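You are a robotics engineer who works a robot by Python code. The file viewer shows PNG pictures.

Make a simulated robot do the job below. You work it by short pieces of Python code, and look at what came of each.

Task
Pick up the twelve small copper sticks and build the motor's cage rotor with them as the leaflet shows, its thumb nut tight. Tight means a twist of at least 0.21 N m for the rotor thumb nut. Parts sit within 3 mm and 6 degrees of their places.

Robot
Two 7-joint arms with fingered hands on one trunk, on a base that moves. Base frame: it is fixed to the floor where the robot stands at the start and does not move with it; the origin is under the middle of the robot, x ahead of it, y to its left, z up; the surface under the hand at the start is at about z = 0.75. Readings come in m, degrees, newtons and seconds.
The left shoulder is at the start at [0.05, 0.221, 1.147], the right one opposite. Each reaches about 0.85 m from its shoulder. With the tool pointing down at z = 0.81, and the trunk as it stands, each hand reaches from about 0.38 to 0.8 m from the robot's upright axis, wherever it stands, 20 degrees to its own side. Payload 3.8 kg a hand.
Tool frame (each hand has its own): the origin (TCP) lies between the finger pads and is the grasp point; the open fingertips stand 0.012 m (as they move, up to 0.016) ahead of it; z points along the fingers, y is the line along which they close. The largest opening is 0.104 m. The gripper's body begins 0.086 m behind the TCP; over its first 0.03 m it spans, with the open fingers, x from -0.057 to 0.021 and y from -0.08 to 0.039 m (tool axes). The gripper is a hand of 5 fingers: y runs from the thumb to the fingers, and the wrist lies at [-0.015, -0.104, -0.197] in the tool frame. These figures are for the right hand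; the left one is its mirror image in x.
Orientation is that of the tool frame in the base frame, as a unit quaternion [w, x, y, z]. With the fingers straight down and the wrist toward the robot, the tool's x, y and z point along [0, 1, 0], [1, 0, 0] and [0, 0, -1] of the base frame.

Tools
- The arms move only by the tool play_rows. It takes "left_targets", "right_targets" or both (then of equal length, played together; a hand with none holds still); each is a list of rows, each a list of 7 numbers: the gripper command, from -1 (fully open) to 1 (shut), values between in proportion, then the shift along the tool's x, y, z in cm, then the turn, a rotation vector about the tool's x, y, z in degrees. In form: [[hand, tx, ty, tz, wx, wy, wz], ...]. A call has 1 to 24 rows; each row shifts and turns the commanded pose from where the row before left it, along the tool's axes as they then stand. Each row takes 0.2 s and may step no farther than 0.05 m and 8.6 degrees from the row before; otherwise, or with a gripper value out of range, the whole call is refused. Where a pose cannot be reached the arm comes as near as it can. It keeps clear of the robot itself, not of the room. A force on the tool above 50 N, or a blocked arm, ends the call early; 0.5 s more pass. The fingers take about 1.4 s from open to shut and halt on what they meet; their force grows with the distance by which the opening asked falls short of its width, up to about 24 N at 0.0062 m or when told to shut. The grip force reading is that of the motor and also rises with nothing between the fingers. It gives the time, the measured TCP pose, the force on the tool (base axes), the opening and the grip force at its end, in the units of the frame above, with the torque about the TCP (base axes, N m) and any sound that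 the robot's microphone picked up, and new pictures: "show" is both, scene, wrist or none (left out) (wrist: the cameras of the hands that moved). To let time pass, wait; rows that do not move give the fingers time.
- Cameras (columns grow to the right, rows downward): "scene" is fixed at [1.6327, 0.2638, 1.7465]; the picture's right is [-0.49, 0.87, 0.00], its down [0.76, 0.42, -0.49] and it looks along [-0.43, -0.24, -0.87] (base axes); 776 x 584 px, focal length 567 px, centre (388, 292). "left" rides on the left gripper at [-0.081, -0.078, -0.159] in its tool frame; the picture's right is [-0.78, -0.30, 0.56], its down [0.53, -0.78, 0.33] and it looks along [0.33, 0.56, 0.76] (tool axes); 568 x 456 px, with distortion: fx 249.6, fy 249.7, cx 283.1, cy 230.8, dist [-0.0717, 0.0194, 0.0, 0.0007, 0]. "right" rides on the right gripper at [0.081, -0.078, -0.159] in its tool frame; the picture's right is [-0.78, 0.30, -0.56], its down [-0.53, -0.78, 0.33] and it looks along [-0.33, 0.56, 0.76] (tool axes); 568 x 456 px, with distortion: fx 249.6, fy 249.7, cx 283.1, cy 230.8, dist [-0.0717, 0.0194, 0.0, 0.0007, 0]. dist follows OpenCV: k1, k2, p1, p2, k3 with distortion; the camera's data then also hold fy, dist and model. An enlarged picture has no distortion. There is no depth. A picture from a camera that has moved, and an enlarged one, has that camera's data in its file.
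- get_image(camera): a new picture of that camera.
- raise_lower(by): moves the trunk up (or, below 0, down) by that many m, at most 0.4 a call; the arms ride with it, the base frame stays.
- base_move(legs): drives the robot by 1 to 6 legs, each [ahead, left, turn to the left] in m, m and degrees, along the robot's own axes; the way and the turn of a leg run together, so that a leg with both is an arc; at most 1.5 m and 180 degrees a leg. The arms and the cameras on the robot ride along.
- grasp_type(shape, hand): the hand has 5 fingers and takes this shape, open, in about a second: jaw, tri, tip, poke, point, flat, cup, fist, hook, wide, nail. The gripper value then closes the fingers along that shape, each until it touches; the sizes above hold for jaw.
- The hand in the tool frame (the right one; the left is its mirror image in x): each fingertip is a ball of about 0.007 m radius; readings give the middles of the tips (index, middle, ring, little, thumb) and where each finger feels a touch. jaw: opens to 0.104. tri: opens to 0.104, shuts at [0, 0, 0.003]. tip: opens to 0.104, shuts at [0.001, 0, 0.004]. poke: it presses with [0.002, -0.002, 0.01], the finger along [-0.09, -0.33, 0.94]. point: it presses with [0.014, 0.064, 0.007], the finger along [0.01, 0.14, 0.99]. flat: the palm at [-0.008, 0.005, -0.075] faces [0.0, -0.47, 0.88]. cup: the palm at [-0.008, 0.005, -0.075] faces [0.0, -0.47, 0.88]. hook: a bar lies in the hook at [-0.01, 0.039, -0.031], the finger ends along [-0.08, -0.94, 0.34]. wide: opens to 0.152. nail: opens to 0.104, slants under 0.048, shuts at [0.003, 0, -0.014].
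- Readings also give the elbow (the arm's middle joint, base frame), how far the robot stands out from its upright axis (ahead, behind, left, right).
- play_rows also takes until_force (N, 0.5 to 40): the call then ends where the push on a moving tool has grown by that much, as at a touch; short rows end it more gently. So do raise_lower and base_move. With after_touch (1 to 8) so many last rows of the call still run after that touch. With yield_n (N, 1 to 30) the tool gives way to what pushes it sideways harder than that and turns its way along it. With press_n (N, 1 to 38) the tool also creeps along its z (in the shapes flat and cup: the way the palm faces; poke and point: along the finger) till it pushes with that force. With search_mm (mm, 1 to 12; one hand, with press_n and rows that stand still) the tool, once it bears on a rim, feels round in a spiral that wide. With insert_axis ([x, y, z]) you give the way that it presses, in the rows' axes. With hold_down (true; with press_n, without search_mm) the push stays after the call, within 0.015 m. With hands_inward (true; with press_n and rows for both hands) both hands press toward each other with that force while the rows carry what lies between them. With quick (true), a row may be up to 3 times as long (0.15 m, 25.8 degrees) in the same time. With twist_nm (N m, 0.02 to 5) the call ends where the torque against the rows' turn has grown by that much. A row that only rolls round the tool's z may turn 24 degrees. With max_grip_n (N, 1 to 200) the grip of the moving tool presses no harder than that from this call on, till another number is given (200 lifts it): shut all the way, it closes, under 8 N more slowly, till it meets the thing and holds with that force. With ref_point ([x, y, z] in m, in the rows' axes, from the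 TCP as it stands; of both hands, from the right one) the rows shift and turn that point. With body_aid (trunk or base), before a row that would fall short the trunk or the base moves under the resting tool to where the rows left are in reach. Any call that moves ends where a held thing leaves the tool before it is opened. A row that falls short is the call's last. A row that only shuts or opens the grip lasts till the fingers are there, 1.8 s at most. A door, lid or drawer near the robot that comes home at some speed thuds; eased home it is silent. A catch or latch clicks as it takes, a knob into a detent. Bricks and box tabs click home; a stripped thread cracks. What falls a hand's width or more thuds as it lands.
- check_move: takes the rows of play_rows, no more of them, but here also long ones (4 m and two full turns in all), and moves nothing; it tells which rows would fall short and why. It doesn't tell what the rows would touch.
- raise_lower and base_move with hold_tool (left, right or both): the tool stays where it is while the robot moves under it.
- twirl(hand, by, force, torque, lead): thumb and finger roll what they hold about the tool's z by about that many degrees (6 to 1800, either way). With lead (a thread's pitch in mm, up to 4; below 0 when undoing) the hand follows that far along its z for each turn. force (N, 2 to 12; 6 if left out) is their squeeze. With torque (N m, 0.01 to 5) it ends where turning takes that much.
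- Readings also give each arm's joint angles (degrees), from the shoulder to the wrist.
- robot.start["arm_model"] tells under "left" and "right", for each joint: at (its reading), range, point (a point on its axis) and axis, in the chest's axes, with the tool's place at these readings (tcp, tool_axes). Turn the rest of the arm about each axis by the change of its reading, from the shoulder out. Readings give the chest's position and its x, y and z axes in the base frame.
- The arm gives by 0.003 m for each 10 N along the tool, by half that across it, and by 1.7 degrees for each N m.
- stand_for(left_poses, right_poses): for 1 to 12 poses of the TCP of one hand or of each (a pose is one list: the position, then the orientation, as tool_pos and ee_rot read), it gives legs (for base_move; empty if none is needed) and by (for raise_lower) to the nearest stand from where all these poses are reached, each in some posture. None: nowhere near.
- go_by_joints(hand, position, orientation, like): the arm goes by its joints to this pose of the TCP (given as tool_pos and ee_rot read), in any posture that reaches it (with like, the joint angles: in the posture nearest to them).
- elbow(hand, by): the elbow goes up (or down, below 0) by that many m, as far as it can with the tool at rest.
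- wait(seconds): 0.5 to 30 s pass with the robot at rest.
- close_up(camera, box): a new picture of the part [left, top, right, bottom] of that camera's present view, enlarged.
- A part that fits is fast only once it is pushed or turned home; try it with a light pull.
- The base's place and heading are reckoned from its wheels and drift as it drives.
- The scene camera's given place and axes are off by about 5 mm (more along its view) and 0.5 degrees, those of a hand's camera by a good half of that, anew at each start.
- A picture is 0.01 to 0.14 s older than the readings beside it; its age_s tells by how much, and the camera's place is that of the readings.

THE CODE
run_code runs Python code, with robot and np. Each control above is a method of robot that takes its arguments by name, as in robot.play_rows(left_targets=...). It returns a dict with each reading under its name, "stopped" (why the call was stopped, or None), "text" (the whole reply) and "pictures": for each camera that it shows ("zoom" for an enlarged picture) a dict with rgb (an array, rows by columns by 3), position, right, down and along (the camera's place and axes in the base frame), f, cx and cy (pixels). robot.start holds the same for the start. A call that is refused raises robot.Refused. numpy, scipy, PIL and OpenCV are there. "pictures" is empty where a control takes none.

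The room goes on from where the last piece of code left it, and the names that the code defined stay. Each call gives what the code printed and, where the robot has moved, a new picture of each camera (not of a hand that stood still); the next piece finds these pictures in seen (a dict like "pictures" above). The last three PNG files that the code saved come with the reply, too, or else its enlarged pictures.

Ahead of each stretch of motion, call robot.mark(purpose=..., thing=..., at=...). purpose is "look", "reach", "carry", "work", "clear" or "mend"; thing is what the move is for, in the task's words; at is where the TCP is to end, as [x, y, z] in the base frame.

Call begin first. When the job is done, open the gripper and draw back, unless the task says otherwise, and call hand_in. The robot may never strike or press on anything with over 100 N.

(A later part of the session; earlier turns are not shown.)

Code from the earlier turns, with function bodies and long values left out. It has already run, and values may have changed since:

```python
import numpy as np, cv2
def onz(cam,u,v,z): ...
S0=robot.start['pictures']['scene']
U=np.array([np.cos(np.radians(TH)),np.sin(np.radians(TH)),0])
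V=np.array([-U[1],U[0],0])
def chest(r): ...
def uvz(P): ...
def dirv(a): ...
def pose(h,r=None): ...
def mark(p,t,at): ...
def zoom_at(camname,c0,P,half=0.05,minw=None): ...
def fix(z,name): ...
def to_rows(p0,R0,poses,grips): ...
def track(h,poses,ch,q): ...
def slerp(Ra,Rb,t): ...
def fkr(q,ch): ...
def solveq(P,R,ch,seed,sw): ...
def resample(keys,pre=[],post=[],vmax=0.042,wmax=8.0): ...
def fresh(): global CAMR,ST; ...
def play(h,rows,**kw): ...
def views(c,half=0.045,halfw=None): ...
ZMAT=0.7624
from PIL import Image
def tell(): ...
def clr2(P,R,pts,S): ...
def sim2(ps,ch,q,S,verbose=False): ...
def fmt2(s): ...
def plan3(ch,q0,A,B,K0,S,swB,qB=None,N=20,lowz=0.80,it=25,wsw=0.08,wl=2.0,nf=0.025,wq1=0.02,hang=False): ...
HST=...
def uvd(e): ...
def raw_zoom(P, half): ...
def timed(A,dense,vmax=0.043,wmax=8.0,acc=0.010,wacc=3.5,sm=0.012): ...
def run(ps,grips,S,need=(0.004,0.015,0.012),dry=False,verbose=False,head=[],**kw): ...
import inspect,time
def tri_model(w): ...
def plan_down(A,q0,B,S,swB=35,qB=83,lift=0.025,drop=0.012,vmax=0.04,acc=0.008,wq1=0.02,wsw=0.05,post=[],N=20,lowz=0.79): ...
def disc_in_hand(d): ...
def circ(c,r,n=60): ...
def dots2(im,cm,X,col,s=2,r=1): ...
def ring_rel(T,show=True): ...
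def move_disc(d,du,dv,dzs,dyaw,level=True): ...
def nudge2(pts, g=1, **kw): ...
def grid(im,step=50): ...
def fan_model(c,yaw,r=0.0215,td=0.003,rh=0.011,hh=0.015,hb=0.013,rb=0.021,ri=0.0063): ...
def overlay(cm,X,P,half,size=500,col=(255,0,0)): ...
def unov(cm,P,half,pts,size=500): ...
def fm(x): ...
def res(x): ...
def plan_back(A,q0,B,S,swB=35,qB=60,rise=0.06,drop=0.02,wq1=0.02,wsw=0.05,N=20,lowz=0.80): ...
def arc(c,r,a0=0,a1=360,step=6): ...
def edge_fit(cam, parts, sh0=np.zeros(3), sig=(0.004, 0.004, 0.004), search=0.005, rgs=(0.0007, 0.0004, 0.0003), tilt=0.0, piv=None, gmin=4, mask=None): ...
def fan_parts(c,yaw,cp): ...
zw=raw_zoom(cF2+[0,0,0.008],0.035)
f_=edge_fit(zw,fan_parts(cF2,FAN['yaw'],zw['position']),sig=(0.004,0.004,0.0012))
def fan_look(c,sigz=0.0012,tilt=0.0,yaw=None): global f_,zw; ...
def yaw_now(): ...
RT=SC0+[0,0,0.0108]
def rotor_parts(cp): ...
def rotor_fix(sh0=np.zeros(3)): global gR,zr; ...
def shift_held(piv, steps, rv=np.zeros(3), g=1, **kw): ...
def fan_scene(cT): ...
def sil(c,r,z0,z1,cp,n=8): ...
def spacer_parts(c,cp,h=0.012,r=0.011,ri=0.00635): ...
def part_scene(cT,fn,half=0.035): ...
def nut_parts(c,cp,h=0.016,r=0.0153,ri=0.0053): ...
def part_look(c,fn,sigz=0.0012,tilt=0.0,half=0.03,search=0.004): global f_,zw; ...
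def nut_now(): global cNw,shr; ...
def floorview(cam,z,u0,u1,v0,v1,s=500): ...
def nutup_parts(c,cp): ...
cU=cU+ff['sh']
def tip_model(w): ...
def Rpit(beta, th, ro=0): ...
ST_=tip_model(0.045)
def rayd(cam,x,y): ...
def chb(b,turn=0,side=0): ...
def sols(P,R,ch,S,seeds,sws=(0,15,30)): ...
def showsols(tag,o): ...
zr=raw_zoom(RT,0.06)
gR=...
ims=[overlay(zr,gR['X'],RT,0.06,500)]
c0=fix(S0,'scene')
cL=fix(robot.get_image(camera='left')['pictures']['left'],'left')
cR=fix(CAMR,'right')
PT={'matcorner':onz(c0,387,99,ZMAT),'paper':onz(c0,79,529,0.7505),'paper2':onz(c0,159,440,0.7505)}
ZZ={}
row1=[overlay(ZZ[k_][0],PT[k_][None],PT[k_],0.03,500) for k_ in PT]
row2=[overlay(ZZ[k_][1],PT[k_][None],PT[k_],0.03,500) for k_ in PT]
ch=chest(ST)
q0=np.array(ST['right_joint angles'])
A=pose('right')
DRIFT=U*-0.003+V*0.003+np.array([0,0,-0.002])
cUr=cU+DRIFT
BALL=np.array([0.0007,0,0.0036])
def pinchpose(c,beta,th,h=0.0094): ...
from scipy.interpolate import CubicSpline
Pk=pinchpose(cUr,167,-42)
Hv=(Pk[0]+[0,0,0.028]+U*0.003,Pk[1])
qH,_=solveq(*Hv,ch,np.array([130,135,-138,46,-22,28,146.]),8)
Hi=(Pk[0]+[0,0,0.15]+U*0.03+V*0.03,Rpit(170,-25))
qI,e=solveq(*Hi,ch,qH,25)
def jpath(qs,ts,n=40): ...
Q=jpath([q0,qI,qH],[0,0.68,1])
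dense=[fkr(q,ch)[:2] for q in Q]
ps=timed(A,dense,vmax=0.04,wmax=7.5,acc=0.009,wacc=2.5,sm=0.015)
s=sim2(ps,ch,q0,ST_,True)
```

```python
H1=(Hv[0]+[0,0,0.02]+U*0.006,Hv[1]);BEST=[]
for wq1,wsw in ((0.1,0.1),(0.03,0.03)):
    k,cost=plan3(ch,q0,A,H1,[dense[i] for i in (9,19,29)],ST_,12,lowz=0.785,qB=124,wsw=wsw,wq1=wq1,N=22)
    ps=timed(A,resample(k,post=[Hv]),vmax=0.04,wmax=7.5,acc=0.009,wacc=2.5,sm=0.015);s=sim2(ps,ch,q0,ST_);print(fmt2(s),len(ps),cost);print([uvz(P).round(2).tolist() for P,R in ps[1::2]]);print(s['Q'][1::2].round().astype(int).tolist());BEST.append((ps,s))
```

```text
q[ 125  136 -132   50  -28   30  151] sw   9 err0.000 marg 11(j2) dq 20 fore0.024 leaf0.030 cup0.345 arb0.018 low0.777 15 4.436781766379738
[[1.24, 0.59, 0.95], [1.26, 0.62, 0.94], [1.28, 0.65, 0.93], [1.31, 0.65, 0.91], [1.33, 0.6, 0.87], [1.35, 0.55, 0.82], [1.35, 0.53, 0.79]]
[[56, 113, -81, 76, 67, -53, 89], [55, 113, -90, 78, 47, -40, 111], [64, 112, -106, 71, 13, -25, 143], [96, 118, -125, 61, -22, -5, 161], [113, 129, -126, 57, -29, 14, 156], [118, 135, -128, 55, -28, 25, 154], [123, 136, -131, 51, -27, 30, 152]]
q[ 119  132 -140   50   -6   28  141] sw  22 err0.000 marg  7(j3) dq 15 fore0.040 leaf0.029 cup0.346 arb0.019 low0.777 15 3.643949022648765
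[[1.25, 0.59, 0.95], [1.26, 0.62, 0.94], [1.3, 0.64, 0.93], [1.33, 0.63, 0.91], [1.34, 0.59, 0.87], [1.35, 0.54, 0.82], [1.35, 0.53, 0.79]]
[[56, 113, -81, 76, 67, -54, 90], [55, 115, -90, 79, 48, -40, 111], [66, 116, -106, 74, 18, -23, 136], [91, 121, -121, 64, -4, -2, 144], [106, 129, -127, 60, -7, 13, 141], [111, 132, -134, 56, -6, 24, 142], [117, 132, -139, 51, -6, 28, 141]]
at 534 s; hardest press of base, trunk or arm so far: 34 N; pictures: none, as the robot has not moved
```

```python
ps0=BEST[1][0];n=len(ps0);d2=[(P+(np.array([0,0,0.02])+V*0.005+U*0.005)*np.sin(np.pi*(i+1)/n),R) for i,(P,R) in enumerate(ps0)]
ps=timed(A,d2,vmax=0.03,wmax=6.5,acc=0.008,wacc=2.2,sm=0.012)
mark('mend','fallen rotor thumb nut',Pk[0]);r=run(ps,0.0,ST_,need=(0.03,0.025,0.02));tell();print(ST['right_joint angles'])
def nutup_look(c,sigz=0.002,search=0.006):
    global f_,zw
    zw=raw_zoom(c+[0,0,0.008],0.035);f_=edge_fit(zw,nutup_parts(c,zw['position']),sh0=np.array([7e-5,7e-5,0]),sig=(0.005,0.005,sigz),search=search);c2=c+f_['sh'];p,R=pose('right')
    print(uvd(f_['sh']).round(2),f_['n'],'%.3f'%f_['med'],'nut (face on table) from ball centre',uvd(c2-p-R@BALL).round(1),'in tool',(R.T@(c2+[0,0,0.0094]-p)*1000).round(1))
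    Image.fromarray(overlay(zw,f_['X'],c2+[0,0,0.008],0.035,700)).save('b.png');return c2
cUw=nutup_look(cUr)
```

```text
q[ 115  128 -146   50   10   28  132] sw  32 err0.000 marg  1(j3) dq 12 fore0.057 leaf0.043 cup0.347 arb0.035 low0.777 17
NOT RUN
 t 533.5 None F [0.6, 0.2, 0.0] None op 0.0495 gf 0.1 tips [[0.0003, 0.0325, 0.0042], [0.0001, -0.0334, 0.0027]] [array([1.2569, 0.6084, 0.9541]), array([1.2196, 0.5541, 0.9555])] touch None
[56.1, 112.3, -78.3, 74.1, 71.9, -60.0, 83.3]
[-2.55  6.38 -0.16] [(6, 0.06), (1, -0.43), (3, -0.0)] 0.283 nut (face on table) from ball centre [ 102.1  -46.3 -206.8] in tool [-110.9   19.7  200.3]
at 534 s; hardest press of base, trunk or arm so far: 34 N; pictures: b.png
```

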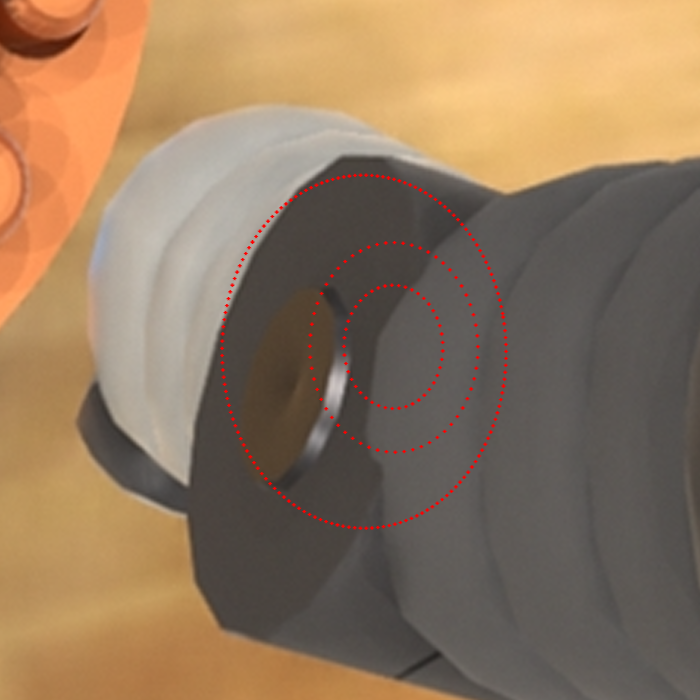

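```python
ok=None
for bi,dz,dv,du in ((0,0.012,0.005,0.008),(0,0.012,0.012,0.008),(0,0.008,0.0,0.012),(1,0.006,0.006,0.004),(0,0.02,0.01,0.01)):
    ps0=BEST[bi][0];n=len(ps0);d2=[(P+(np.array([0,0,dz])+V*dv+U*du)*np.sin(np.pi*(i+1)/n),R) for i,(P,R) in enumerate(ps0)]
    ps=timed(A,d2,vmax=0.03,wmax=6.5,acc=0.008,wacc=2.2,sm=0.012);s=sim2(ps,ch,q0,ST_);print(bi,dz,dv,du,fmt2(s),len(ps))
    if ok is None and s['marg'].min()>5 and s['fore']>0.033 and s['leaf']>0.03 and s['arb']>0.025: ok=ps
if ok:
    mark('mend','fallen rotor thumb nut',Pk[0]);r=run(ok,0.0,ST_,need=(0.03,0.025,0.02));tell();print(ST['right_joint angles']);cUw=nutup_look(cUr)
```

```text
0 0.012 0.005 0.008 q[ 121  133 -137   50  -14   29  144] sw  18 err0.000 marg 10(j3) dq 17 fore0.037 leaf0.037 cup0.347 arb0.028 low0.777 17
0 0.012 0.012 0.008 q[ 121  133 -138   50  -13   29  144] sw  18 err0.000 marg  9(j3) dq 17 fore0.038 leaf0.044 cup0.346 arb0.030 low0.777 17
0 0.008 0.0 0.012 q[ 121  134 -136   50  -16   29  146] sw  16 err0.000 marg 11(j3) dq 17 fore0.035 leaf0.032 cup0.347 arb0.025 low0.777 17
1 0.006 0.006 0.004 q[ 117  130 -143   50    1   28  137] sw  27 err0.000 marg  4(j3) dq 13 fore0.046 leaf0.036 cup0.346 arb0.026 low0.777 17
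0 0.02 0.01 0.01 q[ 119  132 -140   50   -7   28  141] sw  22 err0.000 marg  7(j3) dq 16 fore0.045 leaf0.045 cup0.347 arb0.035 low0.777 17
q[ 121  133 -137   50  -14   29  144] sw  18 err0.000 marg 10(j3) dq 17 fore0.037 leaf0.037 cup0.347 arb0.028 low0.777 17
  track [-1.6044  2.5566  0.1756] [0.2692 0.158  0.3454]
 t 537.4 None F [-1.1, 0.5, -0.1] None op 0.0497 gf 0.0 tips [[0.0003, 0.0325, 0.0042], [0.0001, -0.0334, 0.0027]] [array([1.3521, 0.5602, 0.7859]), array([1.3383, 0.4958, 0.7869])] touch None
[117.9, 132.1, -139.7, 50.8, -5.3, 27.8, 140.2]
[0.5  0.33 4.14] [(144, 0.01), (19, 0.11), (12, -0.17)] 0.075 nut (face on table) from ball centre [ -1.5   1.  -34.5] in tool [-14.8   0.6  23.4]
at 537 s; hardest press of base, trunk or arm so far: 34 N; pictures: scene, right, b.png
```

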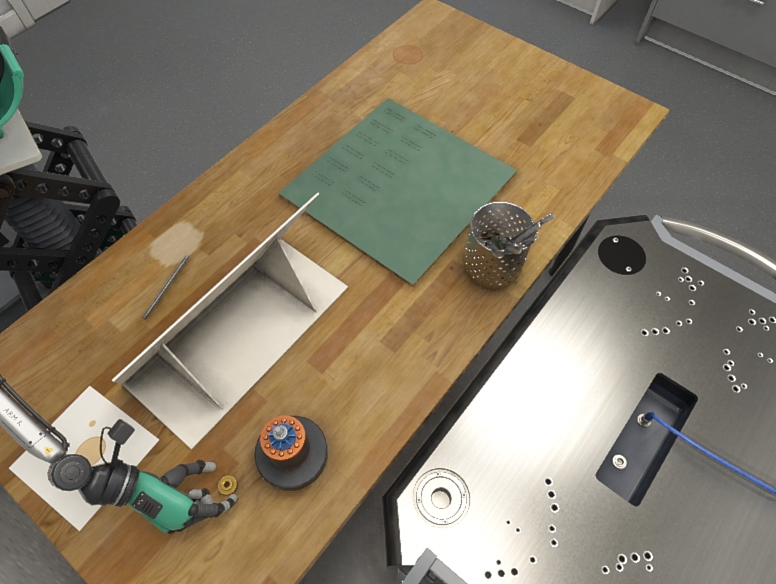

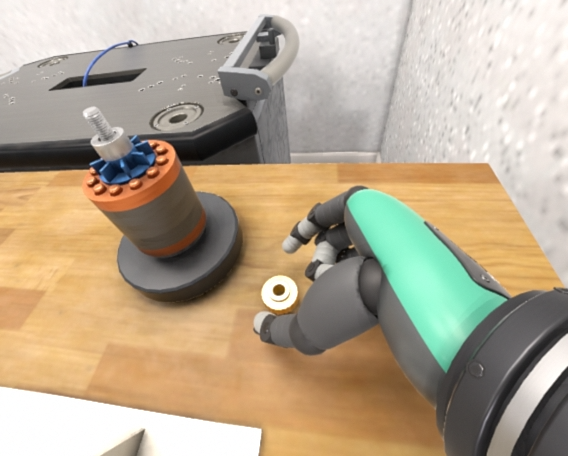

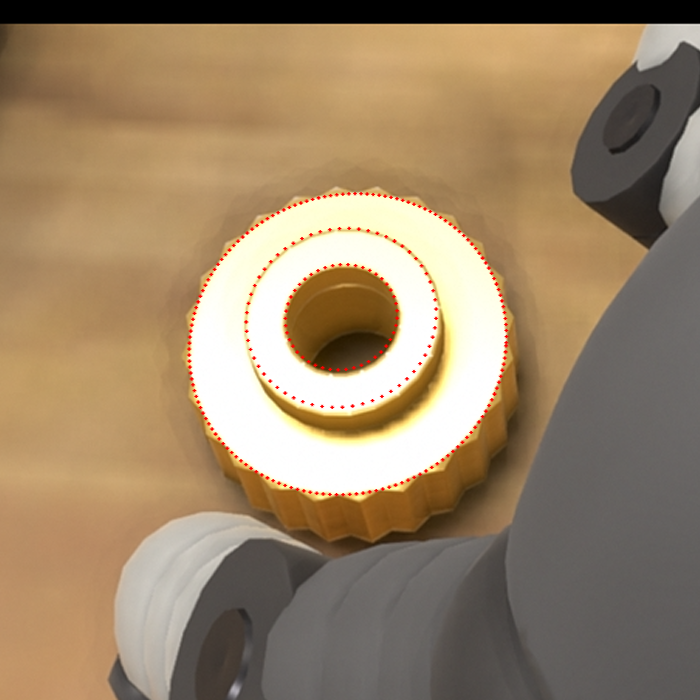

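```python
shr=rotor_fix(np.array(DRIFT));im1=overlay(zr,gR['X'],RT,0.06,600)
def nutup_parts(c,cp,hk=0.0115,hc=0.016): return [arc(c+[0,0,hk],0.0152,step=2.3),arc(c+[0,0,hc-0.0002],0.0053,step=8),arc(c+[0,0,hc],0.0093,step=6)]
cUw=nutup_look(cU+shr,sigz=0.0001)
for hk in (0.011,0.0115,0.012,0.0125):
    ff=edge_fit(zw,nutup_parts(cUw,0,hk),sh0=np.array([7e-5,7e-5,0]),sig=(0.005,0.005,0.003),search=0);print(hk,uvd(ff['sh']).round(2),ff['n'],ff['med'])
Image.fromarray(im1).save('a.png')
```

```text
rotor seen at [-2.45  1.1  -0.64] [(63, 0.04), (0, -0.35), (23, 0.01)] 0.052
[-0.32  2.89  0.05] [(52, 0.17), (19, 0.2), (51, -0.03)] 0.119 nut (face on table) from ball centre [ -1.8   1.7 -37.2] in tool [-16.3   1.2  25.7]
0.011 [ 0.54 -1.29  4.14] [(143, 0.01), (21, 0.11), (17, -0.16)] 0.09181676167698488
0.0115 [ 0.55 -1.35  3.8 ] [(144, -0.0), (42, 0.11), (26, 0.0)] 0.06901362349389273
0.012 [ 0.52 -1.24  3.15] [(142, 0.01), (33, 0.16), (24, -0.24)] 0.06455348799057574
0.0125 [ 0.49 -1.12  2.42] [(142, 0.01), (18, 0.07), (34, -0.14)] 0.07501913256065502
at 537 s; hardest press of base, trunk or arm so far: 34 N; pictures: b.png, a.png
```

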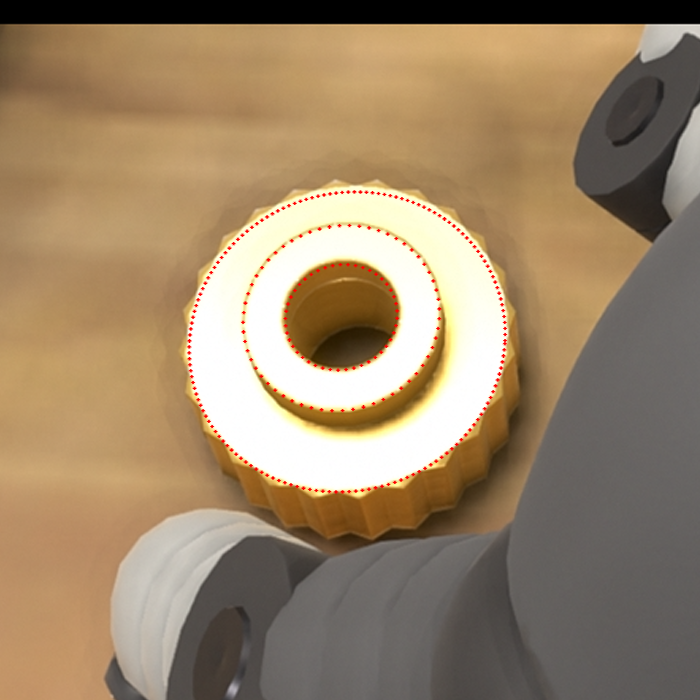

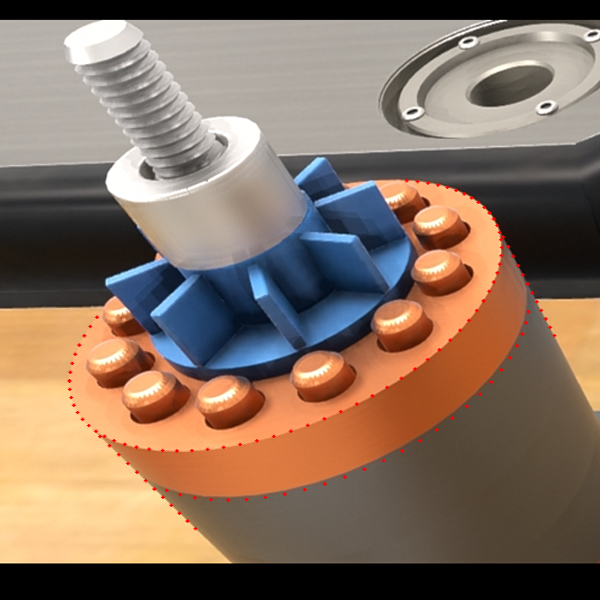

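```python
mark('mend','fallen rotor thumb nut',pose('right')[0]-[0,0,0.026])
p,R=pose('right');zs_=(3,8,13,17.5,21,23,24.2,25.4,26.6,27.8,29);ps=[(p+(U*-1.5+V*1.0)/1000*min(z_/10,1)-[0,0,z_/1000],R) for z_ in zs_]
play('right',to_rows(p,R,ps,[0.08]*len(ps)),until_force=2.0);tell();print(uvd(pose('right')[0]-p))
cUw=nutup_look(cUw+[0,0,0.003],sigz=0.003)
```

```text
track [0. 0. 0.] [0. 0. 0.]
 t 540.1 stopped in row 11 (right hand): the force on the tool changed by as much as was asked; the commanded pose now lies on the row's line, as far along as the tool got F [0.0, 0.0, 1.3] None op 0.0478 gf 0.1 tips [[0.0004, 0.0311, 0.0046], [-0.0005, -0.0325, 0.0028]] [array([1.3504, 0.56  , 0.7588]), array([1.3378, 0.4976, 0.7596])] touch [None, None, None, None, [-0.0047, -0.0347, 0.0123]]
   ["stopped in row 11 (right hand): the force on the tool changed by as much as was asked; the commanded pose now lies on the row's line, as far along as the tool got"]
[ -1.0377   1.0926 -26.8944]
[ 1.39 -2.06 -0.17] [(113, 0.0), (45, 0.03), (33, 0.02)] 0.070 nut (face on table) from ball centre [ 0.6 -1.5 -7.5] in tool [ 1.3 -1.3  1.5]
at 540 s; hardest press of base, trunk or arm so far: 34 N; pictures: scene, right, b.png
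```

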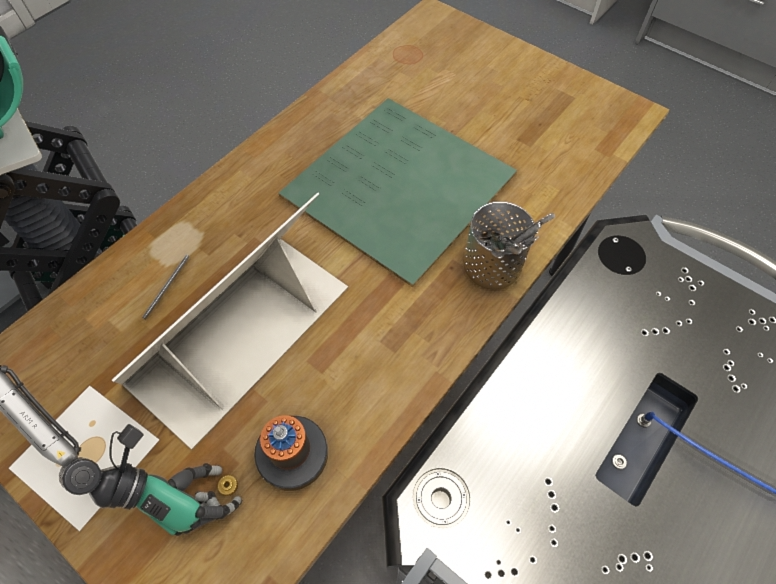

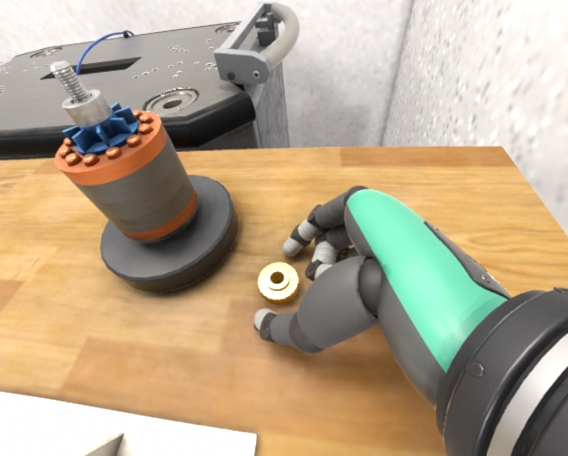

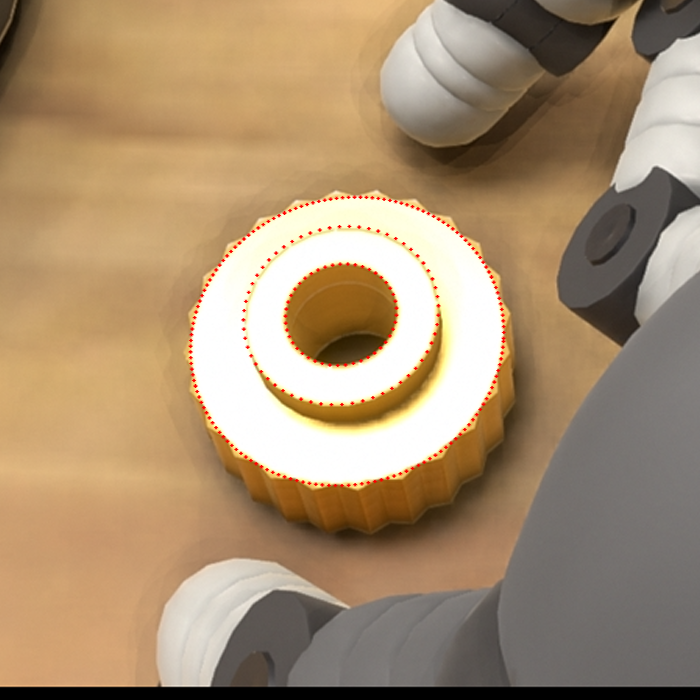

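```python
p,R=pose('right');dn=(R.T@np.array([0,0,-1.])).round(4).tolist()
play('right',[[1,0,0,0,0,0,0]]*8,max_grip_n=12,press_n=2,insert_axis=dn);tell();print(uvd(pose('right')[0]-p))
cUw=nutup_look(cUw,sigz=0.003)
```

```text
track [0. 0. 0.] [0. 0. 0.]
 t 542.5 None F [0.0, -0.5, 3.1] [-0.01, -0.02, 1.66] op 0.0259 gf 12.1 tips [[0.0002, 0.0177, 0.0034], [0.0008, -0.023, 0.0031]] [array([1.3484, 0.5467, 0.7593]), array([1.3389, 0.5071, 0.7599])] touch [[-0.0012, 0.0146, 0.0053], None, None, None, [0.0019, -0.0183, 0.0036]]
[ 0.0503 -0.0504 -0.2765]
[ 0.25 -0.74 -0.36] [(115, -0.02), (45, 0.03), (26, 0.06)] 0.071 nut (face on table) from ball centre [ 0.8 -2.2 -7.6] in tool [ 1.  -1.9  1.4]
at 542 s; hardest press of base, trunk or arm so far: 34 N; pictures: scene, right, b.png
```

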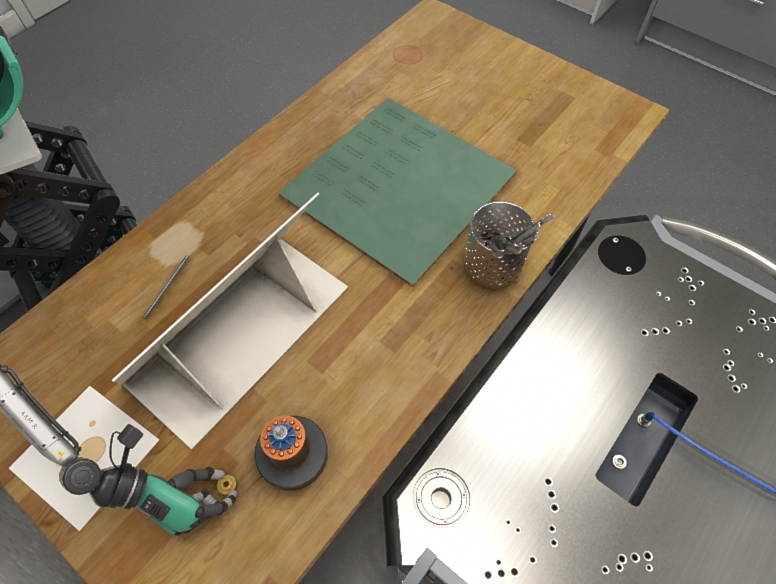

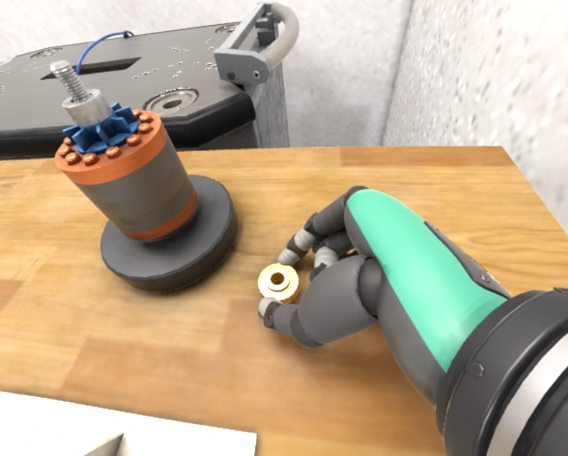

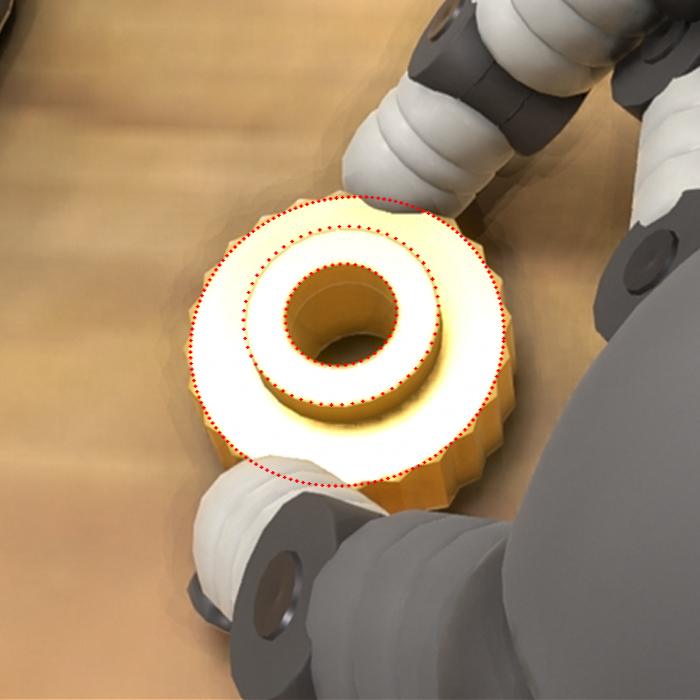

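```python
ch=chest(ST);q0=np.array(ST['right_joint angles']);A=pose('right');NAX=A[1].T@np.array([0,0,-1.]);ZT_=(A[0]+A[1]@BALL)[2]-0.0098;print(NAX,ZT_)
b0=A[0]+A[1]@BALL;spot=np.array([*(b0+U*0.02-V*0.005)[:2],ZT_]);Rput=Rpit(96,55);SH3=tip_model(0.028)
print('nut axis (to flat face) at the put pose',uvd(Rput@NAX/1000).round(2),np.degrees(np.arccos(-(Rput@NAX)[2])))
dense=[(A[0]+[0,0,0.006],A[1])]
for t in np.linspace(0,1,25)[1:]:
    R=slerp(A[1],Rput,t);s_=min(t*2.5,1);b=b0*(1-s_)+spot*s_;b[2]=ZT_+0.0098+0.006+0.010*min(t*4,1)+0.010*np.sin(np.pi*t);dense.append((b-R@BALL,R))
ps=timed(A,dense,vmax=0.012,wmax=7.5,acc=0.004,wacc=2,sm=0.004);s=sim2(ps,ch,q0,SH3,True);print(fmt2(s),len(ps));print([round((P+R@HST[7,:3])[2]-ZT_,3) for P,R in ps])
print(robot.check_move(right_targets=to_rows(*A,ps,[1]*len(ps))[:24])['text'][:200])
```

```text
[-0.6676  0.0004  0.7445] 0.7496730852635035
nut axis (to flat face) at the put pose [-0.1   0.99  0.12] 96.88408620388498
   [1.347 0.529 0.764] [ 126  131 -145   43   -6   30  138] sw  21 fore 0.083 leaf 0.072 cup 0.560 arb 0.037 low 0.754
   [1.347 0.529 0.768] [ 125  131 -144   45   -6   30  137] sw  21 fore 0.085 leaf 0.069 cup 0.560 arb 0.037 low 0.757
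   [1.348 0.529 0.77 ] [ 125  132 -142   45   -7   30  134] sw  19 fore 0.086 leaf 0.064 cup 0.560 arb 0.037 low 0.759
   [1.35  0.528 0.773] [ 124  133 -140   46   -8   30  129] sw  18 fore 0.088 leaf 0.058 cup 0.560 arb 0.038 low 0.760
   [1.353 0.527 0.777] [ 124  134 -138   47  -10   30  123] sw  15 fore 0.091 leaf 0.050 cup 0.560 arb 0.039 low 0.763
   [1.355 0.527 0.781] [ 124  135 -136   48  -12   31  116] sw  13 fore 0.094 leaf 0.042 cup 0.560 arb 0.040 low 0.765
   [1.358 0.526 0.784] [ 125  136 -133   49  -14   32  109] sw  11 fore 0.097 leaf 0.036 cup 0.558 arb 0.041 low 0.767
   [1.36  0.525 0.786] [ 125  137 -131   49  -16   33  102] sw   8 fore 0.099 leaf 0.033 cup 0.554 arb 0.043 low 0.768
   [1.363 0.525 0.787] [ 126  138 -130   49  -18   35   95] sw   6 fore 0.102 leaf 0.031 cup 0.551 arb 0.044 low 0.768
   [1.365 0.524 0.788] [ 127  139 -128   49  -20   36   88] sw   4 fore 0.103 leaf 0.032 cup 0.549 arb 0.045 low 0.769
   [1.365 0.524 0.789] [ 128  140 -127   49  -22   38   82] sw   2 fore 0.104 leaf 0.033 cup 0.545 arb 0.045 low 0.769
   [1.365 0.524 0.789] [ 129  140 -126   49  -24   39   75] sw  -0 fore 0.104 leaf 0.036 cup 0.541 arb 0.044 low 0.769
   [1.365 0.523 0.789] [ 130  141 -125   49  -25   41   68] sw  -2 fore 0.104 leaf 0.041 cup 0.538 arb 0.043 low 0.769
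   [1.365 0.523 0.788] [ 131  141 -124   49  -27   43   61] sw  -4 fore 0.104 leaf 0.047 cup 0.535 arb 0.042 low 0.769
   [1.365 0.523 0.787] [ 131  142 -123   49  -29   44   55] sw  -5 fore 0.104 leaf 0.054 cup 0.534 arb 0.041 low 0.769
   [1.365 0.523 0.786] [ 132  142 -123   48  -31   46   48] sw  -7 fore 0.103 leaf 0.063 cup 0.533 arb 0.040 low 0.769
   [1.364 0.523 0.785] [ 133  142 -122   48  -32   48   41] sw  -8 fore 0.103 leaf 0.073 cup 0.533 arb 0.040 low 0.769
   [1.364 0.523 0.784] [ 134  142 -122   47  -34   50   34] sw  -9 fore 0.103 leaf 0.084 cup 0.534 arb 0.040 low 0.769
   [1.364 0.522 0.782] [ 135  142 -122   46  -35   51   28] sw -10 fore 0.103 leaf 0.079 cup 0.537 arb 0.040 low 0.768
   [1.364 0.522 0.781] [ 136  142 -121   45  -37   53   21] sw -10 fore 0.102 leaf 0.073 cup 0.539 arb 0.041 low 0.768
   [1.364 0.522 0.779] [ 136  142 -121   45  -38   54   16] sw -11 fore 0.102 leaf 0.068 cup 0.542 arb 0.041 low 0.768
   [1.364 0.522 0.778] [ 136  142 -121   44  -39   55   13] sw -11 fore 0.102 leaf 0.065 cup 0.544 arb 0.042 low 0.768
   [1.364 0.522 0.778] [ 137  142 -121   44  -39   55   12] sw -11 fore 0.102 leaf 0.063 cup 0.545 arb 0.042 low 0.767
q[ 137  142 -121   44  -39   55   12] sw -11 err0.000 marg  2(j3) dq  7 fore0.083 leaf0.031 cup0.533 arb0.037 low0.754 23
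[np.float64(0.187), np.float64(0.19), np.float64(0.19), np.float64(0.19), np.float64(0.188), np.float64(0.185), np.float64(0.181), np.float64(0.175), np.float64(0.167), np.float64(0.158), np.float64(0.148), np.float64(0.138), np.float64(0.128), np.float64(0.118), np.float64(0.107), np.float64(0.097), np.float64(0.087), np.float64(0.078), np.float64(0.07), np.float64(0.062), np.float64(0.057), np.float64(0.054), np.float64(0.053)]
every row is in reach
right fingertips at the last pose, as now bent (base frame): [[1.637, -0.106, 0.775], [1.655, -0.153, 0.817], [1.658, -0.149, 0.834], [1.659, -0.148, 0.847], [1.678, -0.11, 0.775
at 542 s; hardest press of base, trunk or arm so far: 34 N; pictures: scene
```

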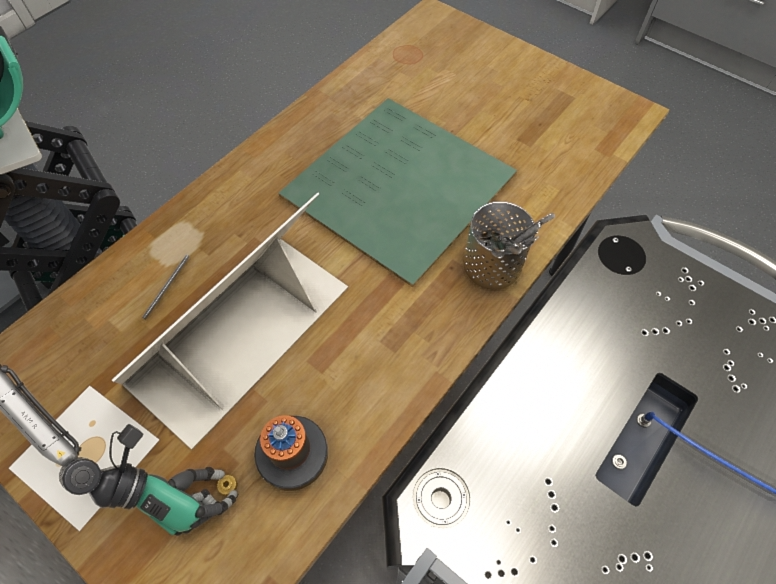

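```python
Rput=Rpit(97,58);dense=[(A[0]+[0,0,0.006],A[1])]
for t in np.linspace(0,1,25)[1:]:
    R=slerp(A[1],Rput,t);s_=min(t*2.5,1);b=b0*(1-s_)+spot*s_;b[2]=ZT_+0.0098+0.006+0.007*min(t*4,1)+0.010*np.sin(np.pi*t);dense.append((b-R@BALL,R))
ps=timed(A,dense,vmax=0.012,wmax=7.8,acc=0.004,wacc=2.2,sm=0.004);s=sim2(ps,ch,q0,SH3);print(fmt2(s),len(ps))
if len(ps)<=24 and s['leaf']>0.025 and s['low']>0.752:
    mark('mend','turn the rotor thumb nut over',ps[-1][0]);play('right',to_rows(*A,ps,[1]*len(ps)));tell();print(ST['right_joint angles'])
    p,R=pose('right');b=p+R@BALL;zs,zw=views(b,0.04);Image.fromarray(np.hstack([overlay(zs,b[None]-DRIFT,b,0.04,650),overlay(zw,b[None],b,0.04,650)])).save('a.png')
```

```text
q[ 139  142 -120   41  -39   57    7] sw -14 err0.000 marg  2(j3) dq  7 fore0.083 leaf0.031 cup0.534 arb0.037 low0.754 22
  track [ 0.8539 -2.2155 -1.5832] [ 0.1944 -0.1595 -0.0949]
 t 547.3 None F [0.0, -0.4, -0.8] None op 0.0253 gf 12.4 tips [[0.0015, 0.0181, 0.0041], [0.0022, -0.0227, 0.0034]] [array([1.3467, 0.5202, 0.7699]), array([1.3874, 0.5241, 0.7698])] touch [[-0.0006, 0.0141, 0.004], None, None, None, [0.0019, -0.0173, 0.0031]]
[139.5, 142.9, -119.3, 41.7, -40.1, 57.3, 7.1]
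at 547 s; hardest press of base, trunk or arm so far: 34 N; pictures: scene, right, a.png
```

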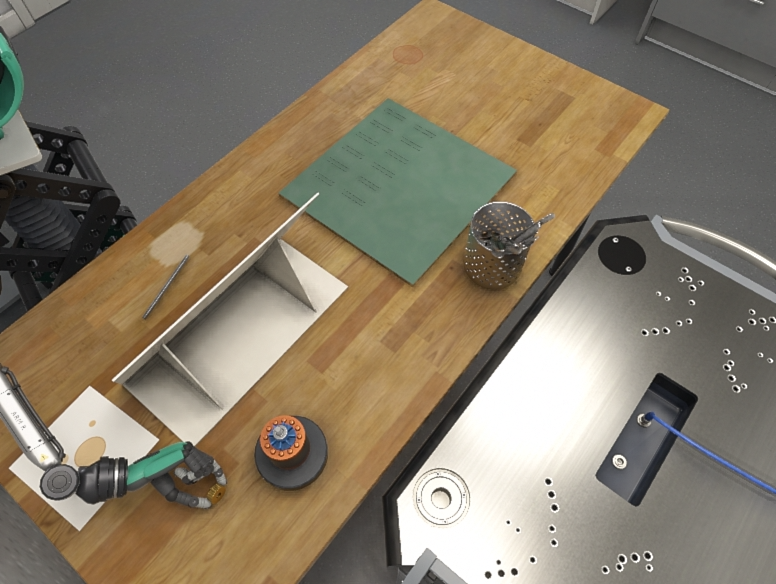

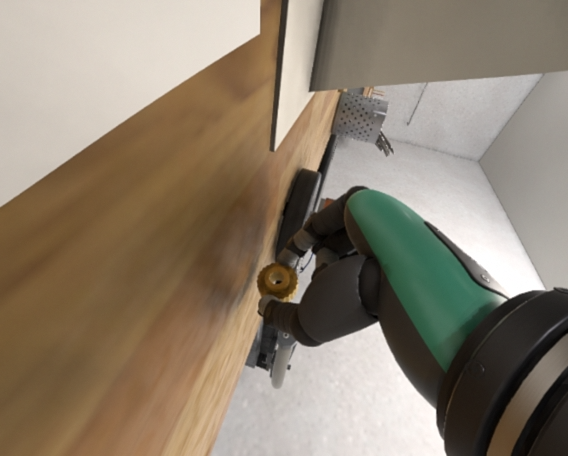

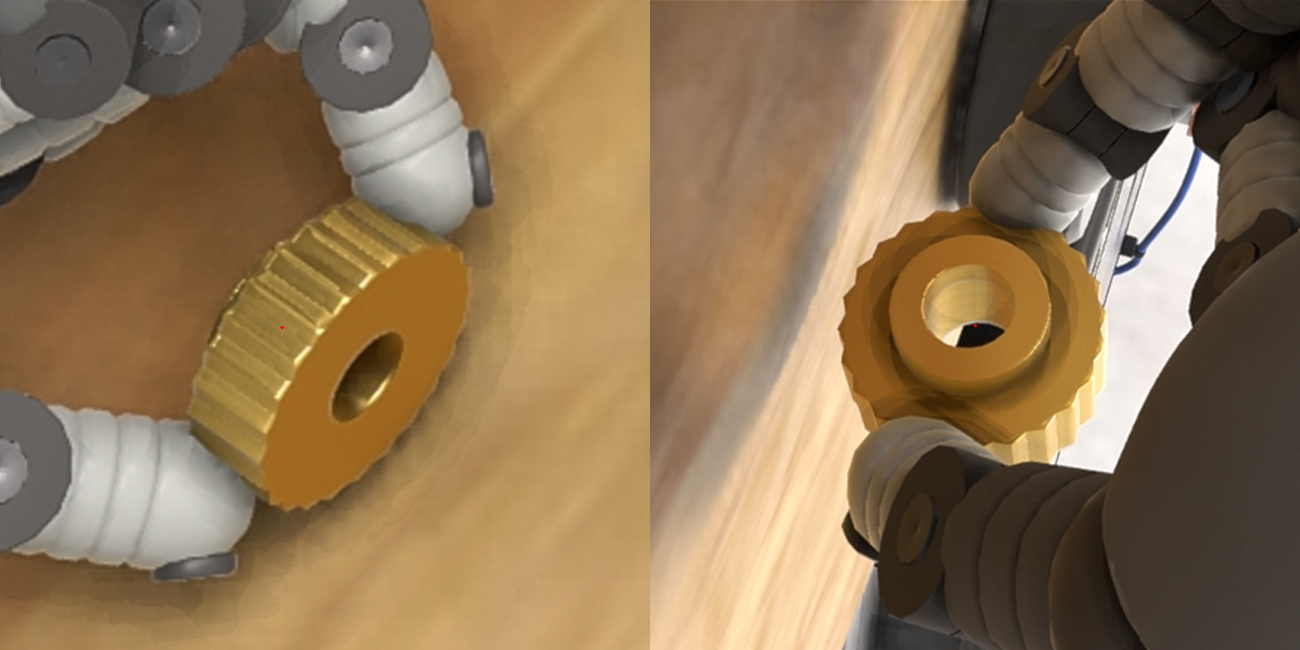

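```python
p,R=pose('right');dn=(R.T@np.array([0,0,-1.])).round(4).tolist();bk=(R.T@(-dirv(97))*100)
mark('mend','turn the rotor thumb nut over',p-dirv(97)*0.008-[0,0,0.006])
rows=[[1,0,0,0,0,0,0]]*4+[[1,*(bk*x),0,0,0] for x in (0.001,0.002,0.0025,0.002,0.001)]
play('right',rows,press_n=2.5,insert_axis=dn);tell();print(uvd(pose('right')[0]-p))
p,R=pose('right');b=p+R@BALL;zs,zw=views(b,0.04);Image.fromarray(np.hstack([overlay(zs,b[None]-DRIFT,b,0.04,650),overlay(zw,b[None],b,0.04,650)])).save('a.png')
```

```text
track [0. 0. 0.] [0. 0. 0.]
 t 549.5 None F [0.2, 0.3, 1.1] None op 0.0254 gf 12.2 tips [[0.0009, 0.018, 0.0032], [0.0013, -0.022, 0.0025]] [array([1.3483, 0.5125, 0.7649]), array([1.3881, 0.5165, 0.765 ])] touch [[0.0007, 0.0143, 0.004], None, None, None, [0.0011, -0.0177, 0.0033]]
[ 1.4185 -7.2283 -6.0317]
at 550 s; hardest press of base, trunk or arm so far: 34 N; pictures: scene, right, a.png
```

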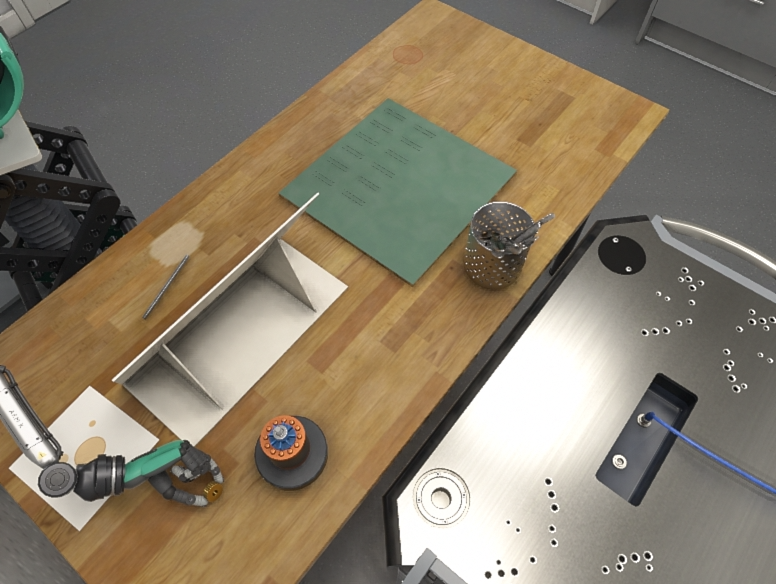

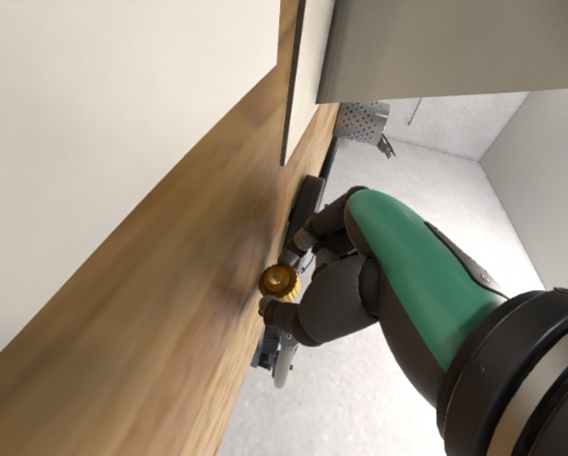

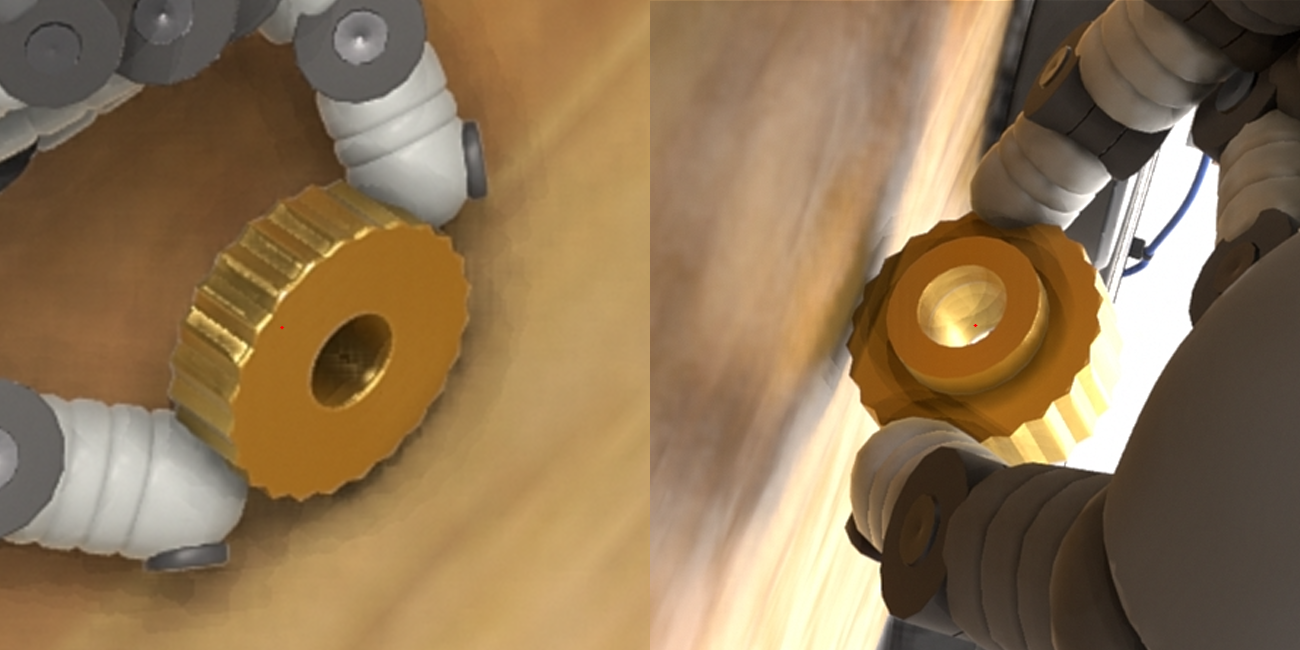

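```python
rows=[[1,*(bk*x),0,0,0] for x in (0.001,0.002,0.002,0.001)]
play('right',rows,press_n=2.5,insert_axis=dn);tell();print(uvd(pose('right')[0]-p))
p,R=pose('right');b=p+R@BALL;zs,zw=views(b,0.04);im1=np.hstack([overlay(zs,b[None]-DRIFT,b,0.04,500),overlay(zw,b[None],b,0.04,500)])
if not ST['stopped']:
    play('right',[[0.05,0,0,0,0,0,0]]*3);tell()
    zs,zw=views(b,0.04);Image.fromarray(np.vstack([im1,np.hstack([overlay(zs,b[None]-DRIFT,b,0.04,500),overlay(zw,b[None],b,0.04,500)])])).save('a.png')
```

```text
track [0. 0. 0.] [0. 0. 0.]
 t 550.6 None F [0.0, -0.1, 1.1] None op 0.0254 gf 11.8 tips [[0.0009, 0.018, 0.0032], [0.0013, -0.022, 0.0025]] [array([1.348 , 0.5072, 0.7633]), array([1.3879, 0.5112, 0.7633])] touch [[0.0004, 0.0145, 0.0049], None, None, None, [0.0012, -0.0172, 0.003]]
[-0.2745 -5.3348 -1.616 ]
  track [-0.0184  0.1541 -0.508 ] [-0.0334 -0.0015  0.0291]
 t 552.5 None F [-0.7, 0.5, 0.5] [0.0, 0.22, 0.27] op 0.0489 gf 0.0 tips [[0.0001, 0.031, 0.0042], [0.0002, -0.0327, 0.0027]] [array([1.335 , 0.5071, 0.7629]), array([1.3984, 0.5134, 0.7637])] touch None
at 552 s; hardest press of base, trunk or arm so far: 34 N; pictures: scene, right, a.png
```

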